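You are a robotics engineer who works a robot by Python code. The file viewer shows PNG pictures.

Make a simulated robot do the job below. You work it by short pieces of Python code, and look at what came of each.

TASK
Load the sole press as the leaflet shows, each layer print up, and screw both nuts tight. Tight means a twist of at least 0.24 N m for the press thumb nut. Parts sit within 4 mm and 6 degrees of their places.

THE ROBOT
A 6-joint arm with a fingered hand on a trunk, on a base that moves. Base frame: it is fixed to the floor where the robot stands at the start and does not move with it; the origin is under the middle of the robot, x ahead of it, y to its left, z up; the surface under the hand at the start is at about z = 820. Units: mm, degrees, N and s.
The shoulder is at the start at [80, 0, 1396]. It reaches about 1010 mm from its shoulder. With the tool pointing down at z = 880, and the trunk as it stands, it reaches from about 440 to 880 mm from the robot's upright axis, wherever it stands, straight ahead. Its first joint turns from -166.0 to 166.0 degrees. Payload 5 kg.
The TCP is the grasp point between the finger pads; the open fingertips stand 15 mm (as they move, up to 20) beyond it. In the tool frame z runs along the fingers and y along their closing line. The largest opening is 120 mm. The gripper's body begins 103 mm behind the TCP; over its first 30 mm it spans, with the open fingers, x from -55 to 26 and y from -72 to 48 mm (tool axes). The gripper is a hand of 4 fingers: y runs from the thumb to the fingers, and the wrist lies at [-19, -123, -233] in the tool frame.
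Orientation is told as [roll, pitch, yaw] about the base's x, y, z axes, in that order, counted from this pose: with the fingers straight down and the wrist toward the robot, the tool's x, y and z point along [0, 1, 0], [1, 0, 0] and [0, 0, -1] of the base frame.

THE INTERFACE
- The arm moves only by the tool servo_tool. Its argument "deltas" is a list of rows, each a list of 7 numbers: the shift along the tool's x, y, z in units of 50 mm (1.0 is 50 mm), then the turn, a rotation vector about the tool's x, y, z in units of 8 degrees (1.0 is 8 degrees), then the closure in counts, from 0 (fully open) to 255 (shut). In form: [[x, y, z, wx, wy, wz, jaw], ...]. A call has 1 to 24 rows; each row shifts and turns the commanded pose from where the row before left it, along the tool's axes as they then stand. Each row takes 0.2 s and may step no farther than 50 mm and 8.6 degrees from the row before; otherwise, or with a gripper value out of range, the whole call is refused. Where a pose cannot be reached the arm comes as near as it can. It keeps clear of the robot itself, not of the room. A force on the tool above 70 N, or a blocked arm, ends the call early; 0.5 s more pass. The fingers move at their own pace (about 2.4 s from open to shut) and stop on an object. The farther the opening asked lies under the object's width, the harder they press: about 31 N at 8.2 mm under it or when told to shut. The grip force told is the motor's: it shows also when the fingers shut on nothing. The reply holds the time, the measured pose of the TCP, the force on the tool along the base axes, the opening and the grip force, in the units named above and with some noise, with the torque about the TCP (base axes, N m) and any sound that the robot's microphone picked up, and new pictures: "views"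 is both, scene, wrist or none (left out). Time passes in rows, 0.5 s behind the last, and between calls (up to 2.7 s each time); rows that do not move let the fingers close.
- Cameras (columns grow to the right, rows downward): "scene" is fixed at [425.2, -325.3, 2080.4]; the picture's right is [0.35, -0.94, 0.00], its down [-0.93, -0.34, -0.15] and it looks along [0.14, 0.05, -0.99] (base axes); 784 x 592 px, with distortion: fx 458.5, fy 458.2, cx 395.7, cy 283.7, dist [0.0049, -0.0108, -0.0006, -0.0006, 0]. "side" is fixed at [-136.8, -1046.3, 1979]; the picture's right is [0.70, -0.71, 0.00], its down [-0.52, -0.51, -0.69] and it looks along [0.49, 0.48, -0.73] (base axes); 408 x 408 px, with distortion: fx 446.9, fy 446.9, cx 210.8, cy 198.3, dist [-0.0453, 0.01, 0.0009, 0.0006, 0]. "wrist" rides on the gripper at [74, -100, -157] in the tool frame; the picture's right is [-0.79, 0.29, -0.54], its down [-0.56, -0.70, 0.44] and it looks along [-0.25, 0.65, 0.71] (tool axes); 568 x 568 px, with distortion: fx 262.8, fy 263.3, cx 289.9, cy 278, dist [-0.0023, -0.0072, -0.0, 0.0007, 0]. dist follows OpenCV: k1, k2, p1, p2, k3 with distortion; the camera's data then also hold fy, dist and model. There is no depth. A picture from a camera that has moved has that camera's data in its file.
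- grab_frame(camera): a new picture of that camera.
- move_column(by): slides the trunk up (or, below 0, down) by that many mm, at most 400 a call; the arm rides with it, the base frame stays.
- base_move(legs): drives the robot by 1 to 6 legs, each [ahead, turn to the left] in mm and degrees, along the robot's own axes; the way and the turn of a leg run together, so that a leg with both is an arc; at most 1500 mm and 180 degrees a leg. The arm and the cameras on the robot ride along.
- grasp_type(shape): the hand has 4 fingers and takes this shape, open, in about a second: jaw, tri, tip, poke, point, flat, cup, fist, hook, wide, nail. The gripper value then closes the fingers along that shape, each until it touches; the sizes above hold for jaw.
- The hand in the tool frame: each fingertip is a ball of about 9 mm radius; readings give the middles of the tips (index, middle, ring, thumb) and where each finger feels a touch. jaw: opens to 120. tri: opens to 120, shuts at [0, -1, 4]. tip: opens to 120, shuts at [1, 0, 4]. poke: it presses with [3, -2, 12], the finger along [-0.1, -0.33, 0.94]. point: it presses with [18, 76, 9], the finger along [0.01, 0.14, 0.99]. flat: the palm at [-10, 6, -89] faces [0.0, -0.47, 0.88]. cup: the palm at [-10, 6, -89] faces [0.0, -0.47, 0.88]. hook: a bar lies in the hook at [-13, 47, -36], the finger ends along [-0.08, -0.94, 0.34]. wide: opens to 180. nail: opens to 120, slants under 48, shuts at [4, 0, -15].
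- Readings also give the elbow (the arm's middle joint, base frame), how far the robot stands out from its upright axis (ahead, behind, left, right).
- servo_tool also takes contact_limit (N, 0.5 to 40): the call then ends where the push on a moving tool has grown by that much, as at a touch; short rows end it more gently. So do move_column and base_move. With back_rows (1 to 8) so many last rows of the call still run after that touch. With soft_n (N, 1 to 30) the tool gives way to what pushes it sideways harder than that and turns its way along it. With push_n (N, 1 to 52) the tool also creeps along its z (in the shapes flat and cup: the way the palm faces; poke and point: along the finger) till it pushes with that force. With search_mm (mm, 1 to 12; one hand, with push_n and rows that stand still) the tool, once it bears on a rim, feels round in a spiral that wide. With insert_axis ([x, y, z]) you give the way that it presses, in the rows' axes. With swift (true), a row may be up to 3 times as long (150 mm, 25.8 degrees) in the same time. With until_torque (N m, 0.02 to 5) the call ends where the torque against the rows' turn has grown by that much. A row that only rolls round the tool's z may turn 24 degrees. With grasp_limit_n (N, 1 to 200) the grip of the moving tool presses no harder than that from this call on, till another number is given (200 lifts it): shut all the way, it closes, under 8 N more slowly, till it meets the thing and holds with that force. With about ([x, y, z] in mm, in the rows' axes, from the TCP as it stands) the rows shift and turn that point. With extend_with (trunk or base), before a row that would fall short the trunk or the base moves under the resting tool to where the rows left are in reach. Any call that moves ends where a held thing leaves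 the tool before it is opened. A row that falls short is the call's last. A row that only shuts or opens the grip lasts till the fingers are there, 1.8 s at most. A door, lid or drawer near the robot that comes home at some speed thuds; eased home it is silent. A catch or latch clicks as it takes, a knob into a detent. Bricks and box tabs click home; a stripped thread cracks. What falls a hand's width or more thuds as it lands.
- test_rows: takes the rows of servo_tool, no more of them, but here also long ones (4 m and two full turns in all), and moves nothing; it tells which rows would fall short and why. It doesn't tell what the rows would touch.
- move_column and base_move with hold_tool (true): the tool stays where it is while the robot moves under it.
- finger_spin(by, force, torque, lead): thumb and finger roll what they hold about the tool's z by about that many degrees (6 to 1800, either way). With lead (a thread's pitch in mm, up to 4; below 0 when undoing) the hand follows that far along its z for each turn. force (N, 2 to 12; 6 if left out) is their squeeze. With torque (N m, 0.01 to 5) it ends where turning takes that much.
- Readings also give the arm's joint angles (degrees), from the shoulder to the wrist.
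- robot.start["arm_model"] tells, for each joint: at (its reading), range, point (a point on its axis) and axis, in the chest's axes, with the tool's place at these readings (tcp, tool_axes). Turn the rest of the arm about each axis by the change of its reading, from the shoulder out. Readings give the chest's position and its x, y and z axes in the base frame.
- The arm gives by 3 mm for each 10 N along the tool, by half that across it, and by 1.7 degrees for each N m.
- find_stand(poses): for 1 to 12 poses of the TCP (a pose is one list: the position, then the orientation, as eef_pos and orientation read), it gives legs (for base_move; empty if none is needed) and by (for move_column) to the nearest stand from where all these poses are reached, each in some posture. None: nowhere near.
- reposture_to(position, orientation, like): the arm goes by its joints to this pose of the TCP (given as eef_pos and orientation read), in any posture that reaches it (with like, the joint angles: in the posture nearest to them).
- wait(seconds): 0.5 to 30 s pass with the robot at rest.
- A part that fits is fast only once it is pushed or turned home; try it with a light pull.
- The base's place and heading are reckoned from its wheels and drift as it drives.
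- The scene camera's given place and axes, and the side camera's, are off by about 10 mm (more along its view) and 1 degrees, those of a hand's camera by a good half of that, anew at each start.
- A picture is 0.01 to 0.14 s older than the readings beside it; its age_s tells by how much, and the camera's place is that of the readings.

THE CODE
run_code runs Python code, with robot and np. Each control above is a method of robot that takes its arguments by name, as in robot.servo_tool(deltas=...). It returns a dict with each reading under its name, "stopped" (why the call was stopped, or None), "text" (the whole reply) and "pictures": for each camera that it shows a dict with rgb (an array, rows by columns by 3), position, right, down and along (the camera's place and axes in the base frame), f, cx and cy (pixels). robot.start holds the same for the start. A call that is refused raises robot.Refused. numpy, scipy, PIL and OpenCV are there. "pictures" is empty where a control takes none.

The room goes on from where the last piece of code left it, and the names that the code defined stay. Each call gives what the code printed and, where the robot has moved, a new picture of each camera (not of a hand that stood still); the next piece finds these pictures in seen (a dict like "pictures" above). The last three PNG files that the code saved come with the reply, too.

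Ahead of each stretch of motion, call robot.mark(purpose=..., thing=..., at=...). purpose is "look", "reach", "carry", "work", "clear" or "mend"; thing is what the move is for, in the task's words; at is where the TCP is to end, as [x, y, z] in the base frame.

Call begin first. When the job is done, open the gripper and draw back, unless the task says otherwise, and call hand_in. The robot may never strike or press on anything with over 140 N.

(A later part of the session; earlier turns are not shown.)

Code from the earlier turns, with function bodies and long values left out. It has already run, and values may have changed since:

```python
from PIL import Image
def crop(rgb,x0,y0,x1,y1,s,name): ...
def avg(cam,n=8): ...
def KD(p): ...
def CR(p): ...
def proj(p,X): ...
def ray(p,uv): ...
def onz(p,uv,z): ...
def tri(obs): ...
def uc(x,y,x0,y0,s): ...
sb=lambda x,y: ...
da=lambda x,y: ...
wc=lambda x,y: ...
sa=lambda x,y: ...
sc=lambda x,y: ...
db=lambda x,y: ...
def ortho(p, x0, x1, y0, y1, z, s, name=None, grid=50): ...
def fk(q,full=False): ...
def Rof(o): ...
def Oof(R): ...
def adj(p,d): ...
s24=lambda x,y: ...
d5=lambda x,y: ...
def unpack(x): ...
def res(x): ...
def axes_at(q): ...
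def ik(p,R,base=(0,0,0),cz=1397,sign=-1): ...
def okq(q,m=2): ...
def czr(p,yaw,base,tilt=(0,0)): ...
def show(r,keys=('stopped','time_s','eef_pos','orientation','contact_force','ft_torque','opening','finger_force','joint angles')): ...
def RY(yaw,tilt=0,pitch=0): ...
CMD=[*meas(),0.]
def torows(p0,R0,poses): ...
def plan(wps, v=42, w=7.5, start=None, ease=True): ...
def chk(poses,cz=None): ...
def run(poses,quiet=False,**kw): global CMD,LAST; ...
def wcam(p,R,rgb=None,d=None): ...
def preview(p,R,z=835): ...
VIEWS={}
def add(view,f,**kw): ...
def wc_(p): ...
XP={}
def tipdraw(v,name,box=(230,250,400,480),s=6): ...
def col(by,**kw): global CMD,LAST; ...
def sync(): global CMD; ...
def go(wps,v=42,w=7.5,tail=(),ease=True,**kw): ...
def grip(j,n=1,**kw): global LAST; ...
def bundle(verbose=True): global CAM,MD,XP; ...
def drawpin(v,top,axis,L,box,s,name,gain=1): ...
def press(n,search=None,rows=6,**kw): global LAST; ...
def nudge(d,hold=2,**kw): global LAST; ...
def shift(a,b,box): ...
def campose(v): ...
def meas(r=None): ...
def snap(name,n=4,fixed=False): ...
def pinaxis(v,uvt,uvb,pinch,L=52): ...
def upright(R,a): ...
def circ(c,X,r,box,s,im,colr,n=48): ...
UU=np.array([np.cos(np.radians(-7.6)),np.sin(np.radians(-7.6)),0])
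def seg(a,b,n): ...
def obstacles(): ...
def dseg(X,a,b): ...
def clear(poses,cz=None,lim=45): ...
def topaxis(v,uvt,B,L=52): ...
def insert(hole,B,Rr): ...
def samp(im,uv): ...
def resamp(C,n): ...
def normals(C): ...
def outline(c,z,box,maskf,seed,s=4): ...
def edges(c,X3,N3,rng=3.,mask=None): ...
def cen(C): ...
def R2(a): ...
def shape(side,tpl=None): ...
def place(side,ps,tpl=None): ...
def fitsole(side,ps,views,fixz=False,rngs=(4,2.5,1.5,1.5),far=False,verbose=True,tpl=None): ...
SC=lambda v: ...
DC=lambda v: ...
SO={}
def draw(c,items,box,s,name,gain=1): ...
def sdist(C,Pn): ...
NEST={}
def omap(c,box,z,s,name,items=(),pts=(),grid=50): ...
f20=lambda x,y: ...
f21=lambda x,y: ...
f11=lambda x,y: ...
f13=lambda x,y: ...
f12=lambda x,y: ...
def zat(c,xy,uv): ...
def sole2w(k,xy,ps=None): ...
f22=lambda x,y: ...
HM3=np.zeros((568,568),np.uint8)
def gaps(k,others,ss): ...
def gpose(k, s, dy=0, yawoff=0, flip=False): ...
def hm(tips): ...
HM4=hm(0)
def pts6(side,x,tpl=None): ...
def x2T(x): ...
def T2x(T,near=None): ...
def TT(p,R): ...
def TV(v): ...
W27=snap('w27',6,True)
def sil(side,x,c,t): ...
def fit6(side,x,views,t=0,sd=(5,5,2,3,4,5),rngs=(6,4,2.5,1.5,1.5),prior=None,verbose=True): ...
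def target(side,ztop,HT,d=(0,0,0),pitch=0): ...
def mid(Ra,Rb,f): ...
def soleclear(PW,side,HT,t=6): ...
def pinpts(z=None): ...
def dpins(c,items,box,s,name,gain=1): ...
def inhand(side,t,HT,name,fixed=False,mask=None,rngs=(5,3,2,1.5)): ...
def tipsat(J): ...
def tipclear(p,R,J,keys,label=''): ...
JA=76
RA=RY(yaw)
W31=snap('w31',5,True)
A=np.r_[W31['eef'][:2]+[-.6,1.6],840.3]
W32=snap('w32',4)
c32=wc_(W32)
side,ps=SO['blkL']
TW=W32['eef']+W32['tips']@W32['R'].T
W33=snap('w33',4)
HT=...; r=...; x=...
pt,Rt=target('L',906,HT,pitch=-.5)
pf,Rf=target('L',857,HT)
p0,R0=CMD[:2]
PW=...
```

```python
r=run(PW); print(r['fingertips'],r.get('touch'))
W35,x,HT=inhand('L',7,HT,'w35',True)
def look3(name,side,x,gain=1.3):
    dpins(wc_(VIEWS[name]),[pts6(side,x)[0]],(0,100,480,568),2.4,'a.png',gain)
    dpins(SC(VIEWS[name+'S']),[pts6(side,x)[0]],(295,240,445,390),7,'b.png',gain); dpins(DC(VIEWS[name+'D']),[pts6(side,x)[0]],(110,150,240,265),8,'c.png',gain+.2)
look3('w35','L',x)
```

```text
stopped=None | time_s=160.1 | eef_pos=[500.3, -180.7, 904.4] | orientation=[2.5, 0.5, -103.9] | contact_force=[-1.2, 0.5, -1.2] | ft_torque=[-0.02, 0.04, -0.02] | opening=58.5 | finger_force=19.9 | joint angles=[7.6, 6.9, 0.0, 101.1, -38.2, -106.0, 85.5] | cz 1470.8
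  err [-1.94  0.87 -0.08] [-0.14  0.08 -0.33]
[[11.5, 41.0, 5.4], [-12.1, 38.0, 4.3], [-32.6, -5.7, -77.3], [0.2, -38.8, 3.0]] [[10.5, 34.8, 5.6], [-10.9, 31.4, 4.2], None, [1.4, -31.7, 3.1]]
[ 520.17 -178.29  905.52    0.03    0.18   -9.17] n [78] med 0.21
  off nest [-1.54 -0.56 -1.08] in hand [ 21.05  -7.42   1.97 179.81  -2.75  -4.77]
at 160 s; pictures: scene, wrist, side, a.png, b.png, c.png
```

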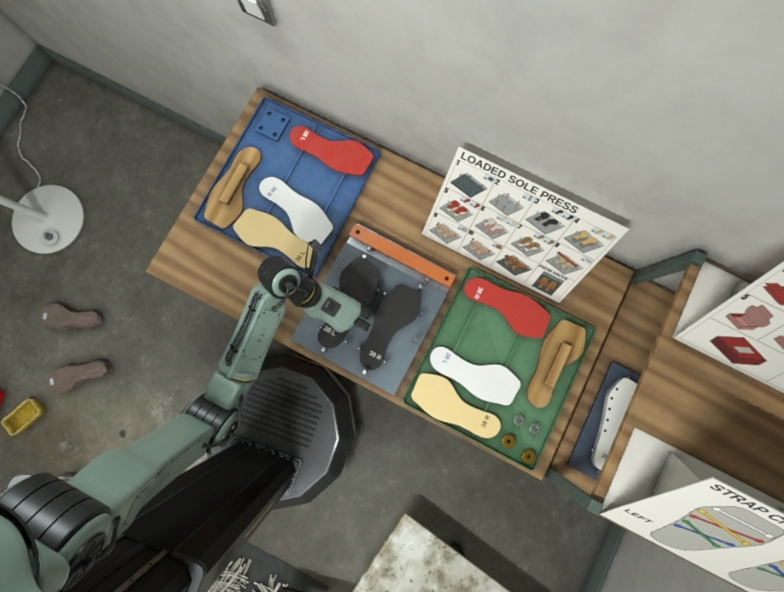

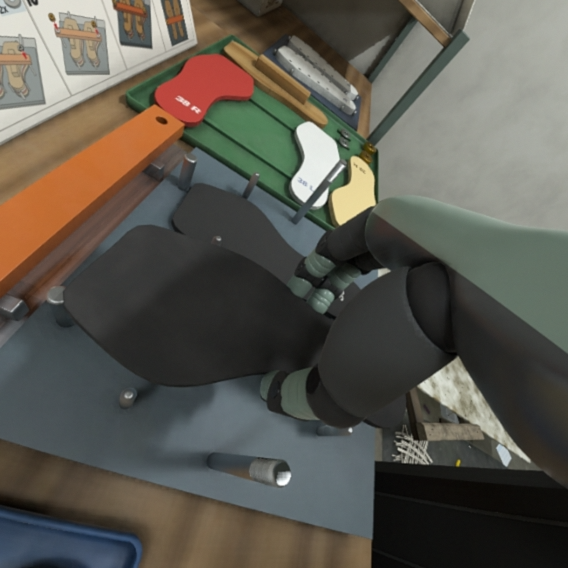

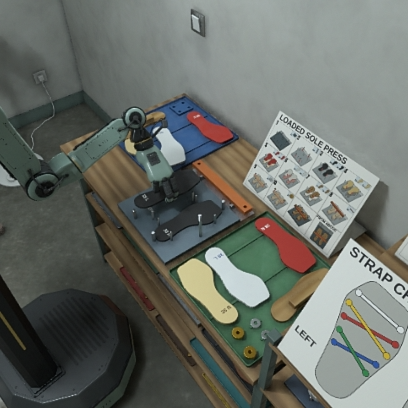

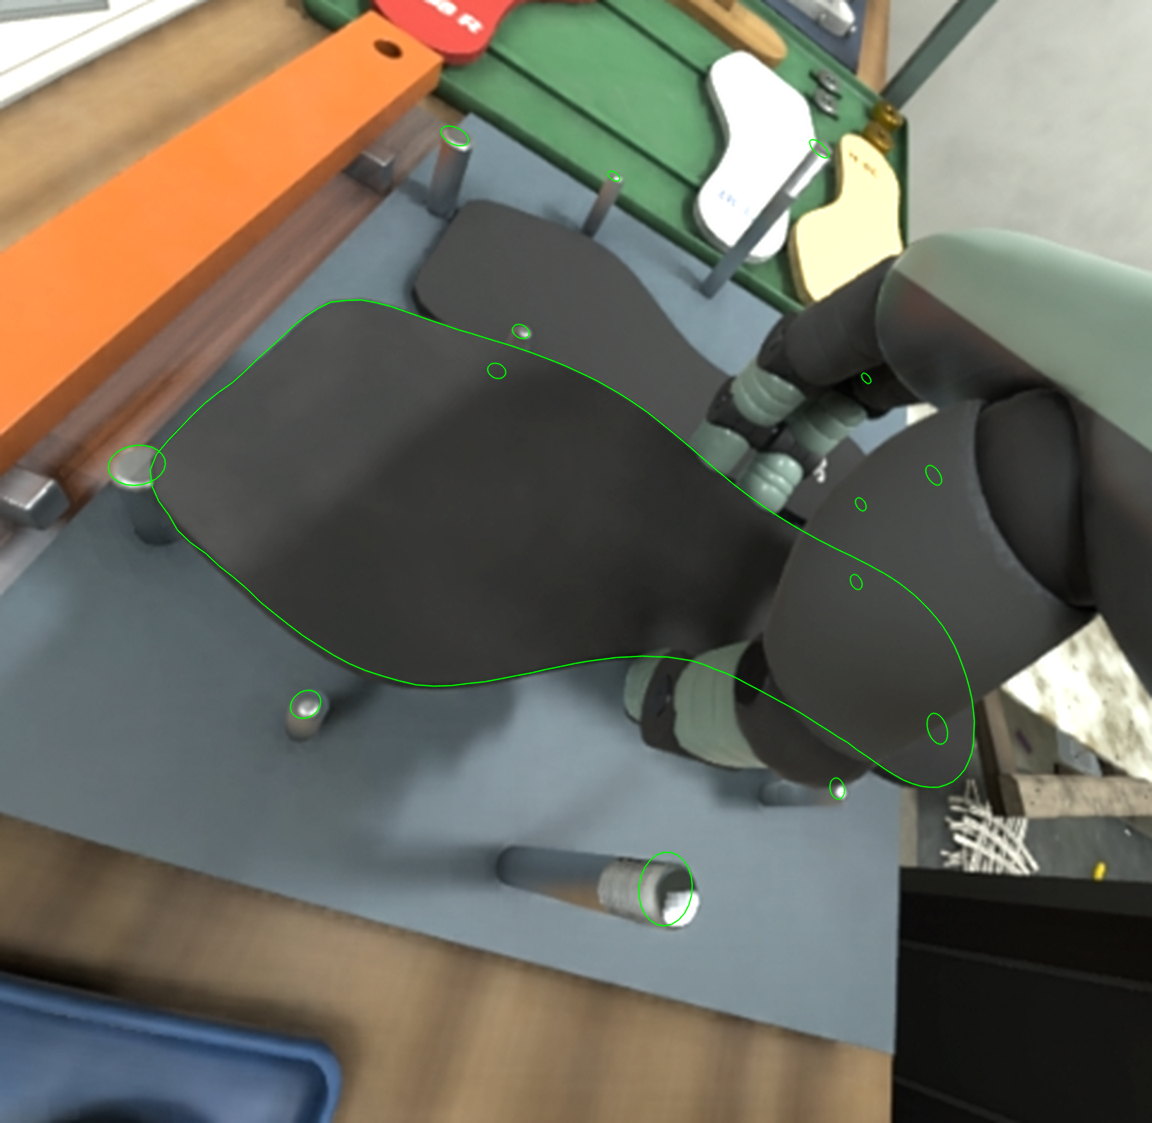

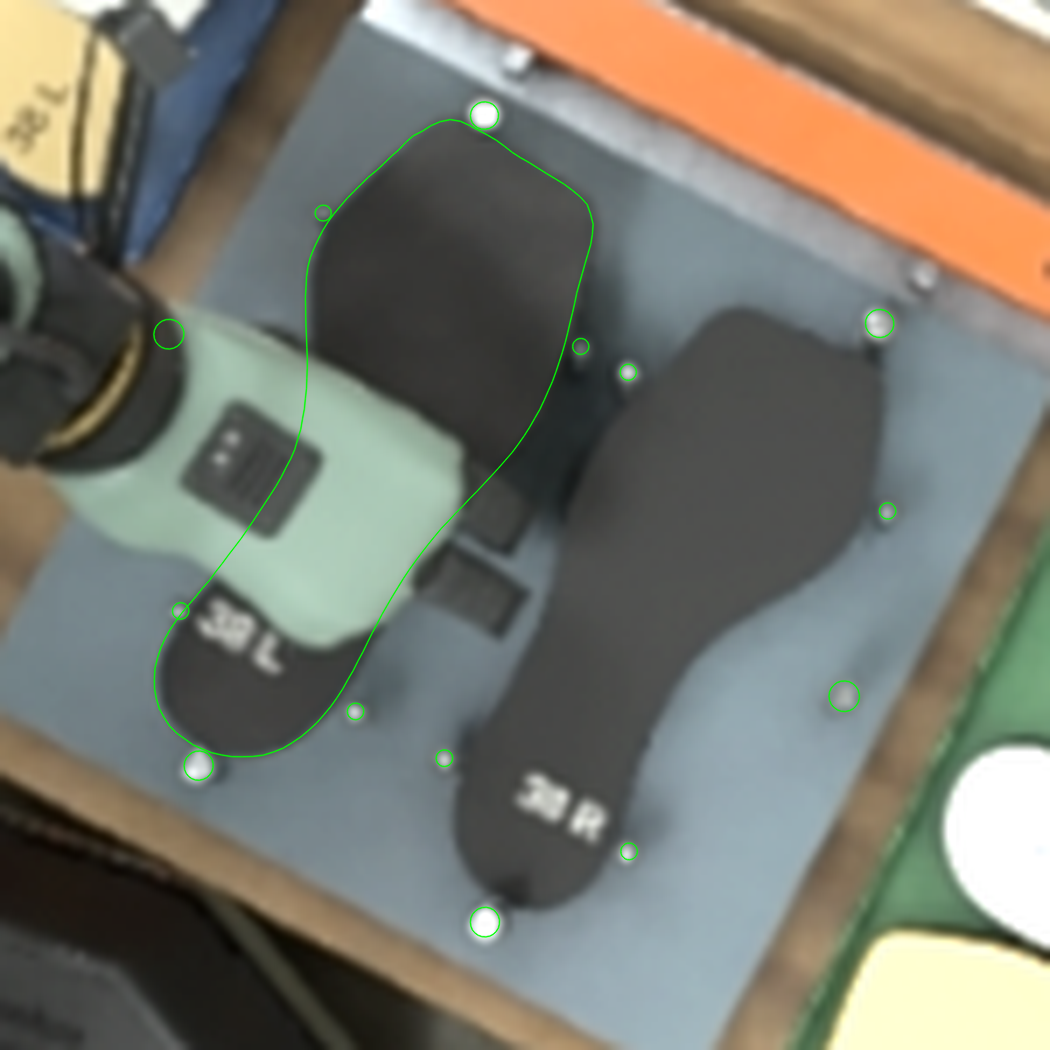

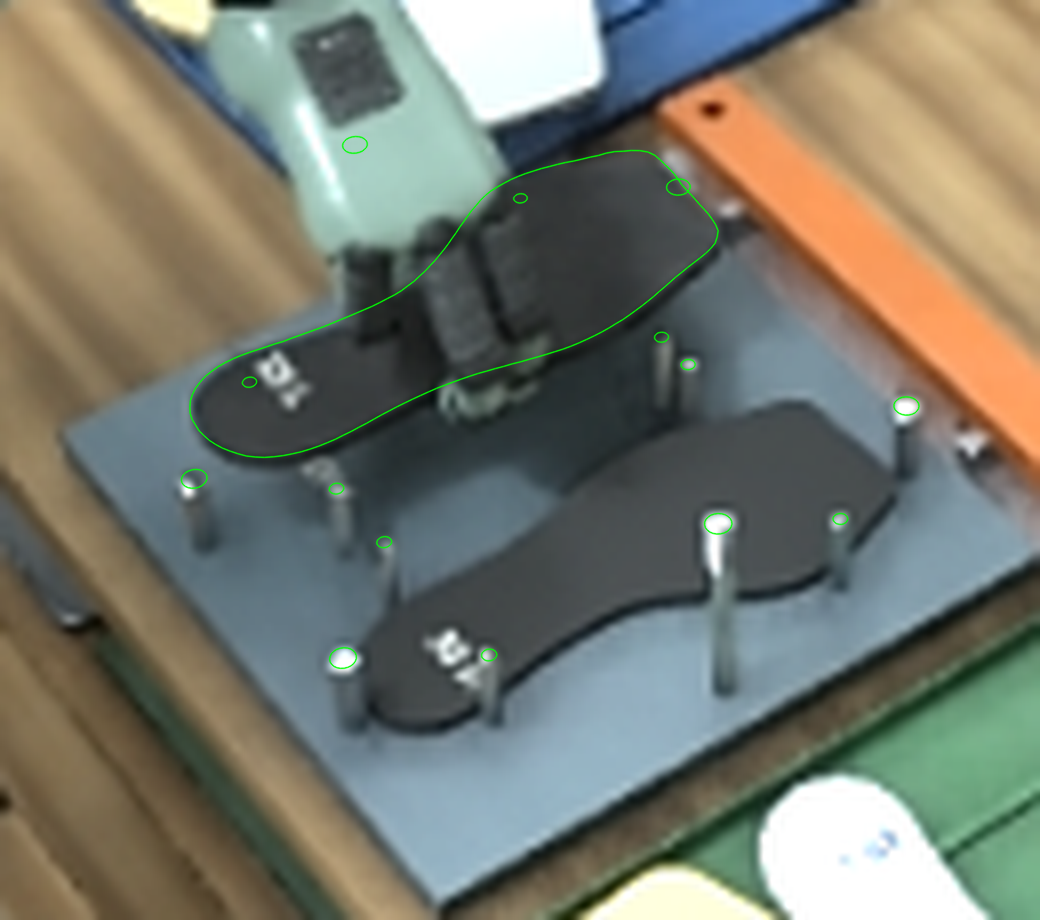

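```python
def joint(name,side,x,t,mask=None):
    v=VIEWS[name]; xx=fit6(side,x,[(wc_(v),HM4 if mask is None else mask),(SC(VIEWS[name+'S']),None),(DC(VIEWS[name+'D']),None)],t=t,rngs=(2,1.5,1.5),verbose=False)
    xs=fit6(side,xx,[(SC(VIEWS[name+'S']),None)],t=t,sd=(5,5,.01,.01,.01,5),rngs=(1.5,1.5),verbose=False)
    print('off nest: joint',xx[[0,1,5]]-NEST[side],'scene',xs[[0,1,5]]-NEST[side],'z,roll,pitch',xx[2:5]); return (xx+xs)/2
def lower(side,x,ztops,pitch=.3,lim=3,v=5,d=(0,0,0)):
    H=np.linalg.inv(TT(*meas()))@x2T(x)
    return go([(*target(side,z,H,d=d,pitch=pitch),255) for z in ztops],v=v,w=1.5,ease=False,contact_limit=lim)
xj=joint('w35','L',x,7)
r=lower('L',xj,[898,881])
W36,x,HT=inhand('L',7,HT,'w36',True); xj=joint('w36','L',x,7); look3('w36','L',xj)
```

```text
off nest: joint [-1.27 -0.85 -1.01] scene [ 0.06 -1.46 -0.89] z,roll,pitch [905.15  -0.14   0.38]
stopped=None | time_s=161.5 | eef_pos=[500.6, -179.8, 883.5] | orientation=[2.3, 0.5, -103.1] | contact_force=[0.5, 0.0, -1.3] | ft_torque=[0.0, 0.01, 0.0] | opening=58.1 | finger_force=20.2 | joint angles=[7.6, 6.3, 0.0, 97.9, -37.6, -102.7, 87.2] | cz 1470.8
  err [ 1.23 -1.37  1.46] [-0.05  0.21  0.03]
[ 521.56 -177.99  882.27   -0.54    0.36   -7.7 ] n [75] med 0.18
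  off nest [-0.15 -0.26  0.39] in hand [ 20.49  -7.82   2.42 179.22  -2.81  -5.25]
off nest: joint [ 0.   -0.26  0.34] scene [ 1.32 -0.48  0.32] z,roll,pitch [882.16  -0.7    0.42]
at 162 s; pictures: scene, wrist, side, a.png, b.png, c.png
```

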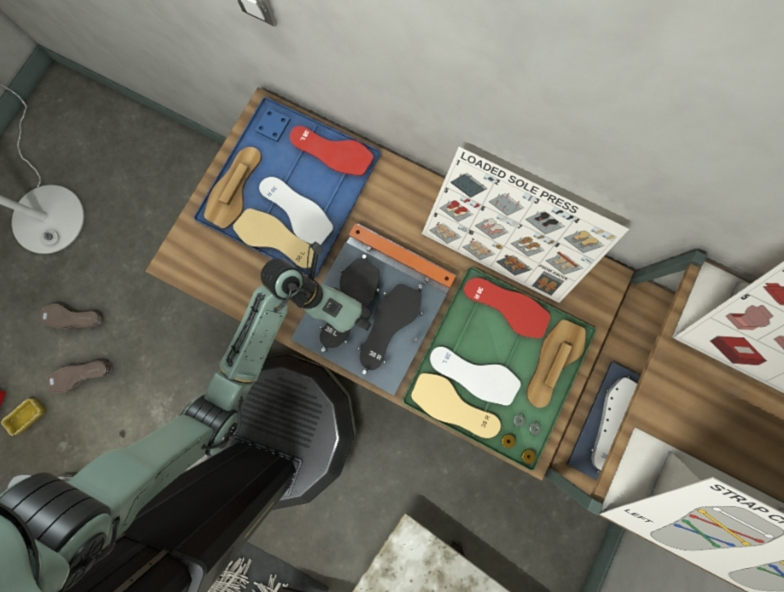

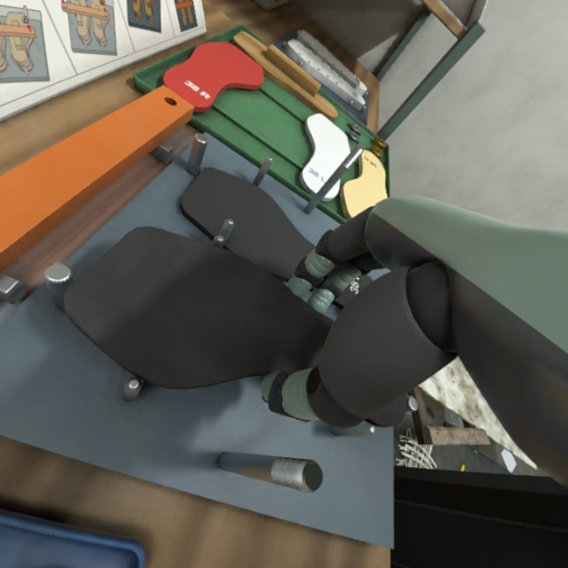

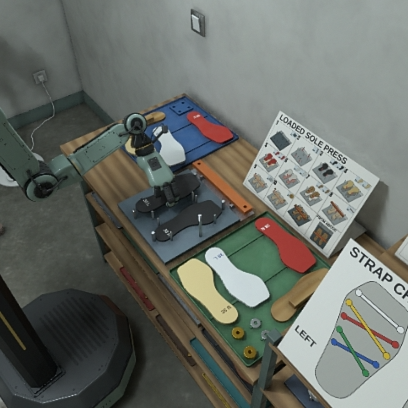

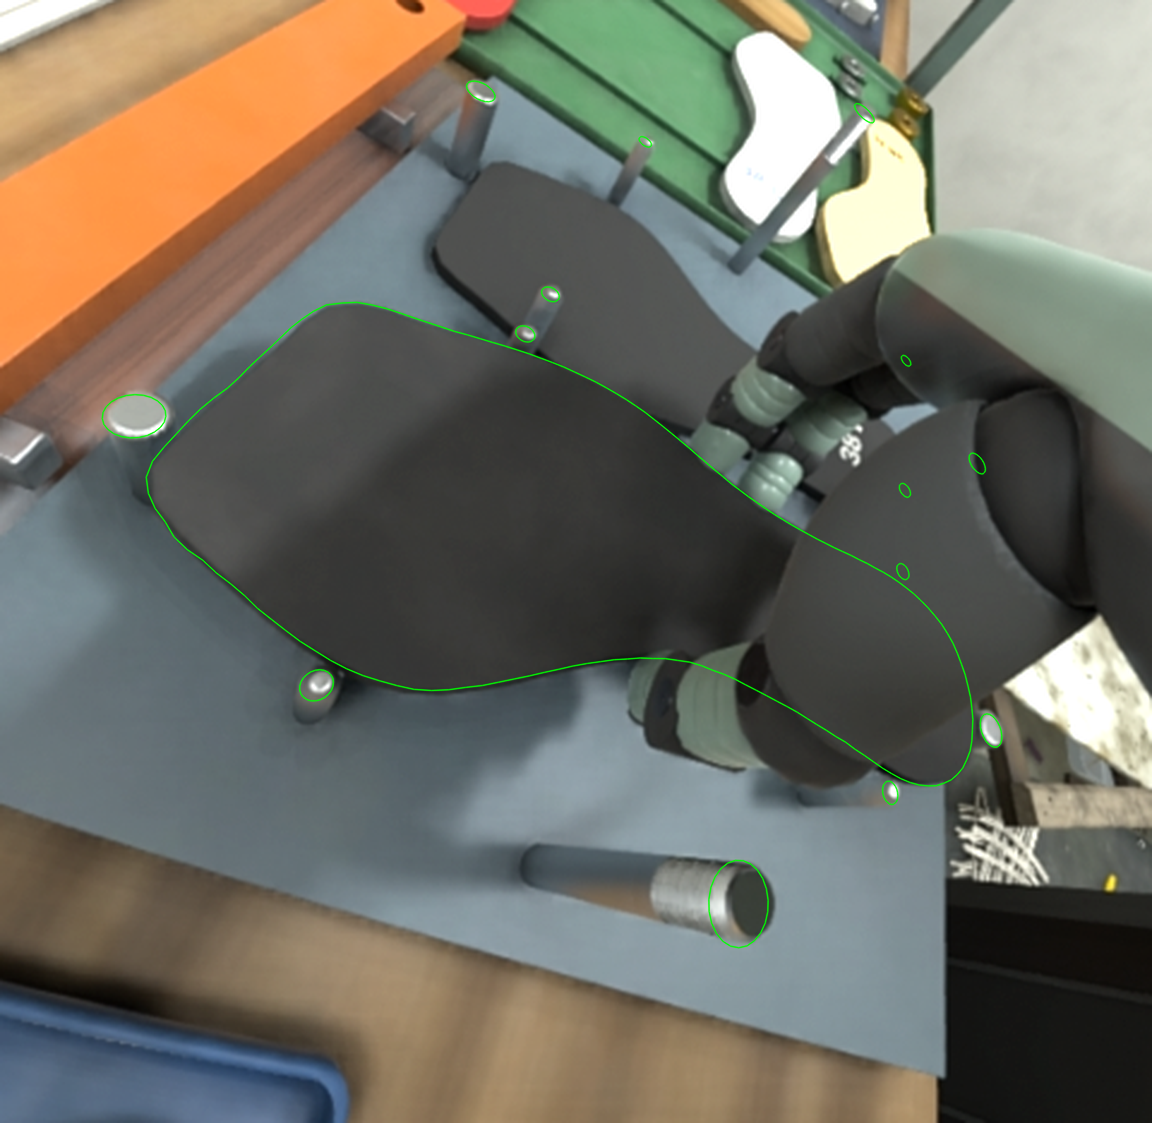

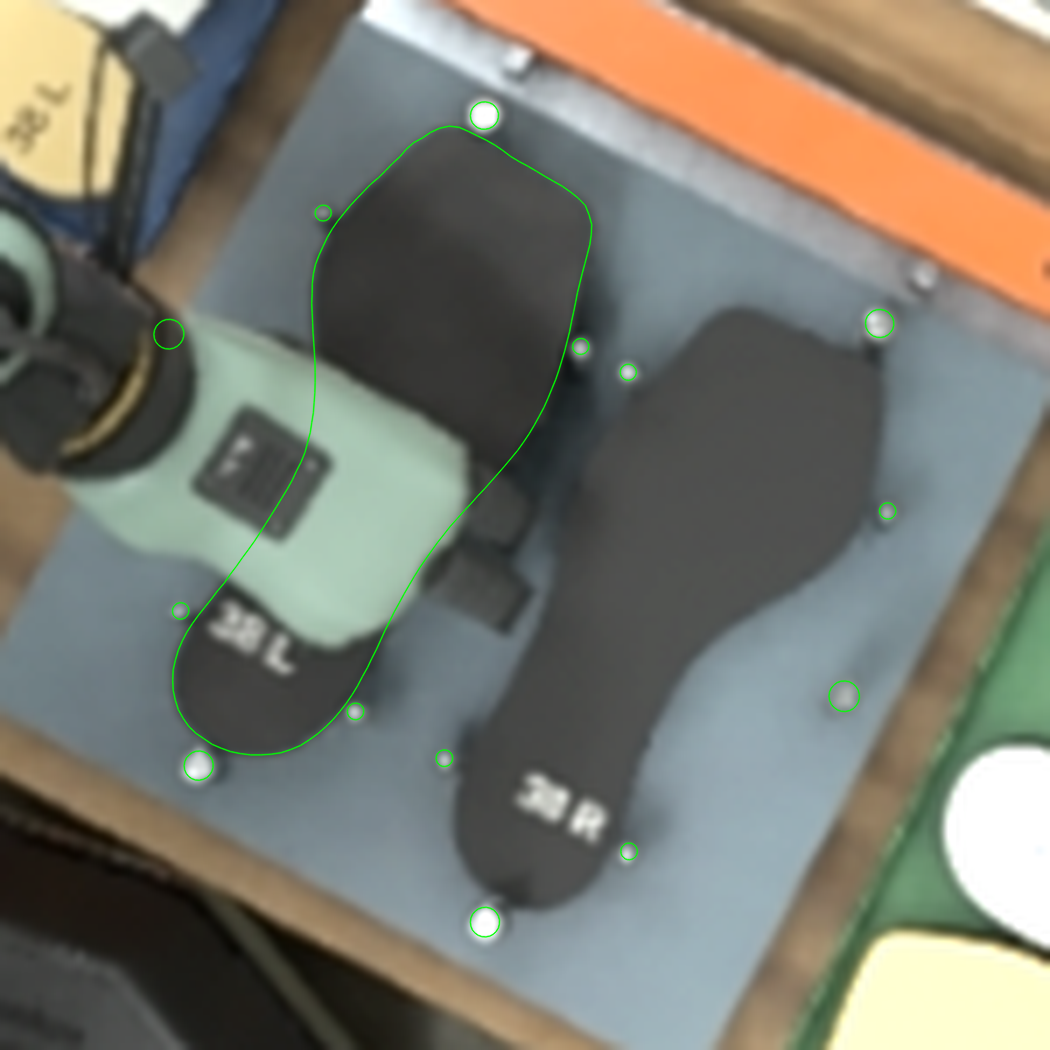

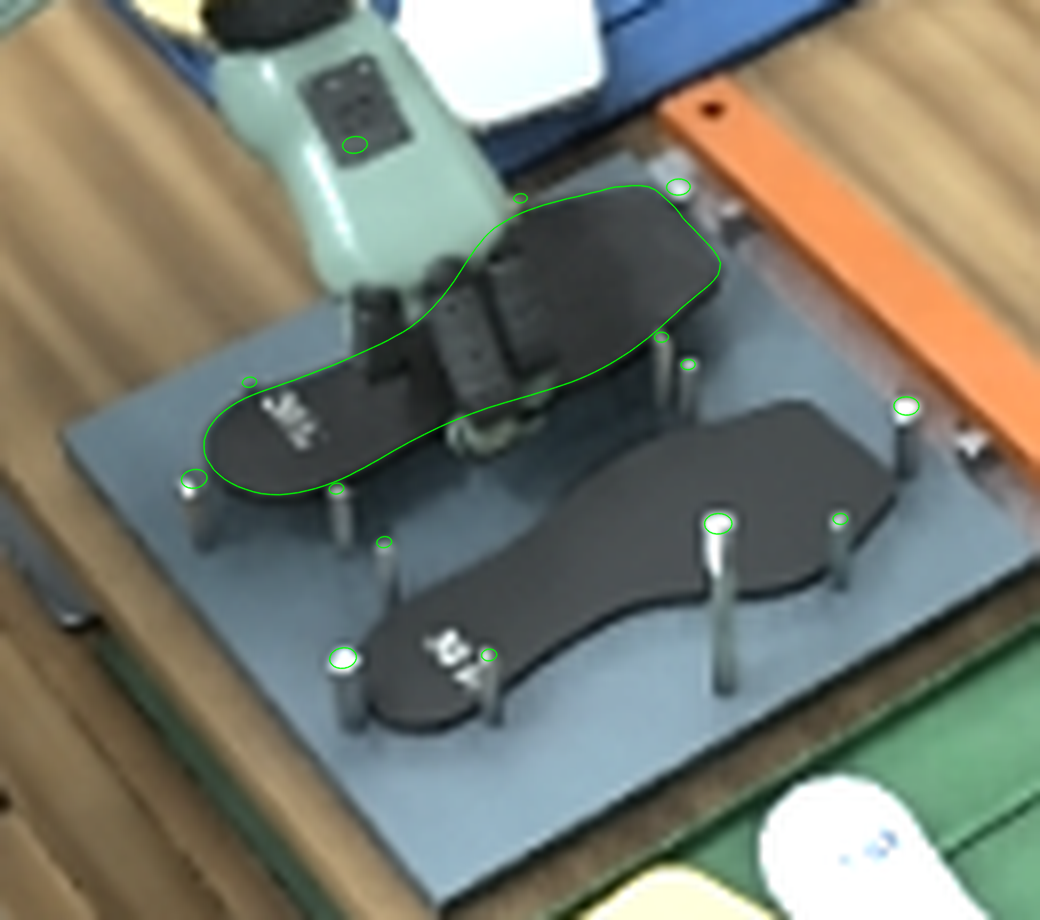

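```python
def setdown(zt,Jo,thing,lim=3.5,d=(0,0)):
    p,R=meas(); r=go([(np.r_[p[:2]+d,zt],R,255)],v=4.5,ease=False,contact_limit=lim); print(r.get('touch'))
    p,R=meas()
    if p[2]<zt+4.5:
        robot.mark(purpose='clear',thing=thing,at=list(map(float,p+[0,0,60]))); r=grip(Jo)
    else: print('NOT DOWN',p)
    return r
def verify(name,side,z,t):
    v=snap(name,6,True); x=fit6(side,[*NEST[side][:2],z,0,0,NEST[side][2]],[(wc_(v),HM3),(SC(VIEWS[name+'S']),None),(DC(VIEWS[name+'D']),None)],t=t,rngs=(3,2,1.5)); print('lies off',x[[0,1,5]]-NEST[side],'top',x[2:5]); return x
r=setdown(859,103,'black layer 38 L'); x=verify('w37','L',850,7)
for k in ('tanL','whR','redL'):
    side,ps=SO[k]; ps=ps.copy(); ps[3]={'tanL':841,'whR':839,'redL':839}[k]; print(k,end=' '); SO[k]=(side,fitsole(side,ps,[(SC(VIEWS['w30S']),None),(DC(VIEWS['w30D']),None),(wc_(W27),HM4)] if k=='whR' else [(SC(VIEWS['w30S']),None),(DC(VIEWS['w30D']),None)],fixz=True,rngs=(4,3,2,1.5)))
gaps('tanL',['whR'],range(-62,20,8))
omap(SC(VIEWS['w30S']),(520,1010,-120,330),840,2.8,'a.png',[place(*SO[k])[0] for k in ('tanL','whR','redL','padB')])
```

```text
stopped=None | time_s=163.1 | eef_pos=[500.8, -180.3, 858.7] | orientation=[2.3, 0.5, -103.1] | contact_force=[-0.2, 0.2, -1.7] | ft_torque=[-0.02, 0.05, 0.02] | opening=58.1 | finger_force=20.5 | joint angles=[7.5, 6.1, 0.0, 94.1, -37.1, -99.4, 89.8] | cz 1470.8
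  err [ 1.59  1.66 -0.4 ] [-0.06  0.03 -0.01]
[[11.3, 34.3, 5.6], [-10.6, 31.9, 4.2], None, [0.7, -31.0, 2.3]]
stopped=None | time_s=164.6 | eef_pos=[501.7, -179.9, 858.4] | orientation=[2.7, 0.5, -103.0] | contact_force=[0.7, 0.0, -0.4] | ft_torque=[0.02, 0.0, -0.02] | opening=72.4 | finger_force=0.0 | joint angles=[7.5, 6.0, 0.0, 94.2, -37.1, -99.4, 89.7] | cz 1470.8
  tips [[10.7, 44.2, 5.2], [-11.2, 45.5, 4.7], [-33.3, -8.5, -67.1], [-0.2, -45.9, 3.1]] {}
[ 522.86 -177.92  851.01   -0.11   -0.28   -7.64] n [81, 133, 140] med 0.22
lies off [ 1.15 -0.19  0.45] top [851.01  -0.11  -0.28]
tanL [619.83  88.49  77.46 841.  ] n [159, 140] med 0.22
whR [ 711.29   51.27 -111.73  839.  ] n [160, 159, 132] med 0.15
redL [908.78  22.57 -95.88 839.  ] n [159, 158] med 0.15
-62 [np.float64(1.0), np.float64(49.5)] | -54 [np.float64(2.2), np.float64(49.5)] | -46 [np.float64(4.0), np.float64(49.5)] | -38 [np.float64(6.9), np.float64(49.5)] | -30 [np.float64(10.5), np.float64(49.5)] | -22 [np.float64(15.7), np.float64(49.5)] | -14 [np.float64(19.2), np.float64(49.5)] | -6 [np.float64(22.5), np.float64(49.5)] | 2 [np.float64(25.8), np.float64(49.5)] | 10 [np.float64(28.5), np.float64(49.5)] | 18 [np.float64(32.0), np.float64(49.5)] | (straight side, arch side)
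at 165 s; pictures: scene, wrist, side, a.png
```

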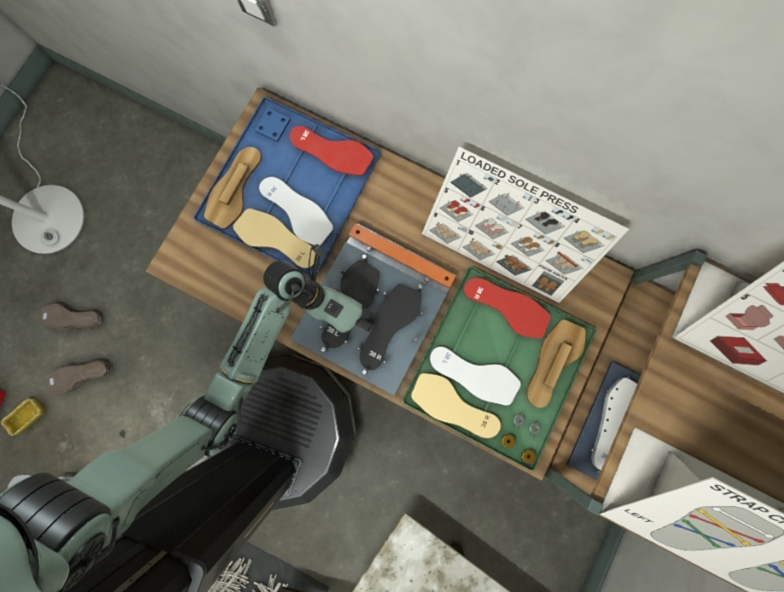

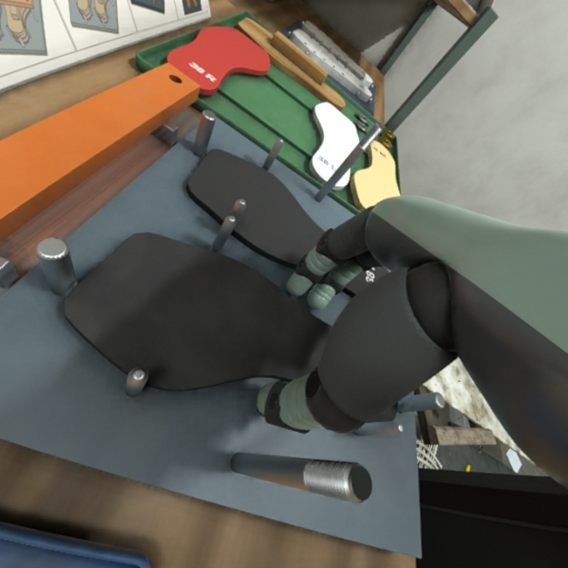

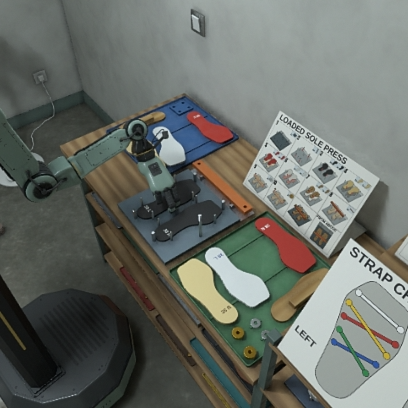

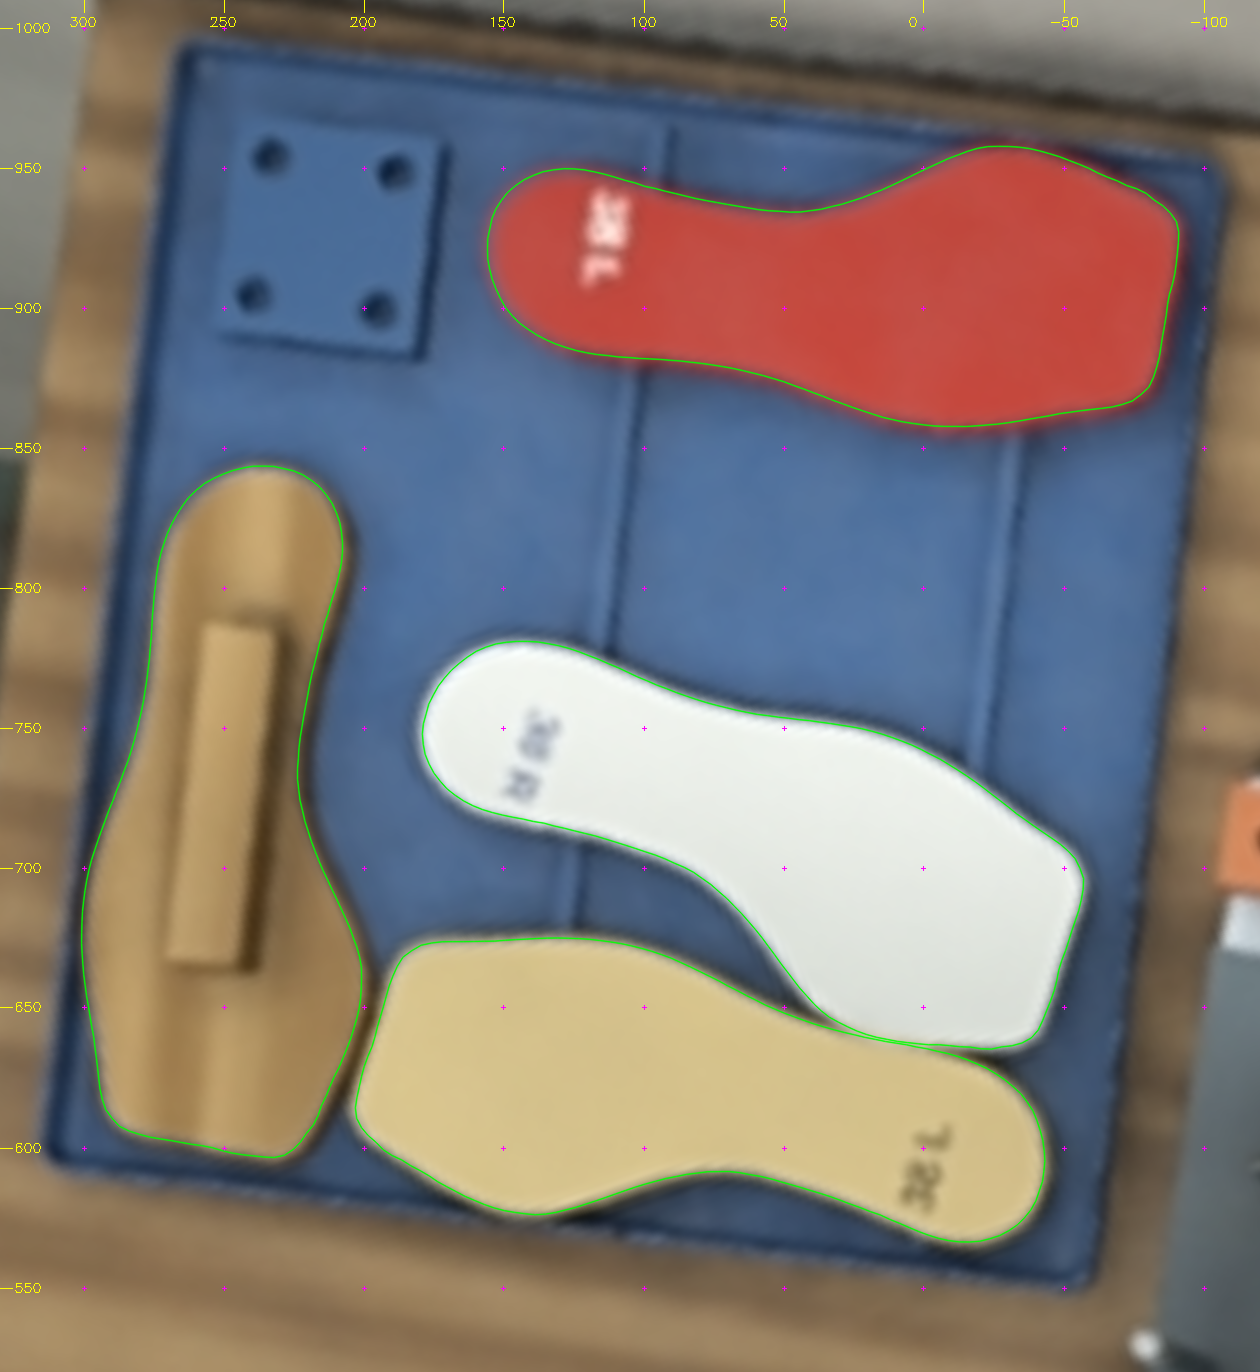

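```python
v=snap('w38',6,True)
Image.fromarray(VIEWS['w38S']['rgb']).resize((1568,1184),Image.LANCZOS).save('a.png')
S_=SC(VIEWS['w38S']); D_=DC(VIEWS['w38D'])
for k in ('tanL','whR','redL','tanR','whL','redR'):
    print(k,SO[k][1]); ps=fitsole(SO[k][0],SO[k][1],[(S_,None)],fixz=True,rngs=(2,1.5,1.5))
omap(S_,(520,990,-180,380),839,2.2,'b.png',[place(*SO[k])[0] for k in ('tanL','whR','redL','padB')])
Image.fromarray(VIEWS['w38D']['rgb']).resize((1224,1224),Image.LANCZOS).save('c.png')
```

```text
tanL [619.83  88.49  77.46 841.  ]
[619.69  89.13  77.31 841.  ] n [159] med 0.19
whR [ 711.29   51.27 -111.73  839.  ]
[ 711.53   52.14 -111.41  839.  ] n [160] med 0.12
redL [908.78  22.57 -95.88 839.  ]
[908.57  22.45 -95.88 839.  ] n [160] med 0.13
tanR [ 353.39 -517.79   81.26  840.29]
[ 353.01 -517.7    81.37  840.29] n [160] med 0.24
whL [ 447.16 -555.58  -97.05  838.81]
[ 446.67 -556.36  -97.04  838.81] n [160] med 0.19
redR [ 651.24 -583.82  -98.61  839.24]
[ 651.45 -584.18  -98.61  839.24] n [158] med 0.14
at 165 s; pictures: a.png, b.png, c.png
```

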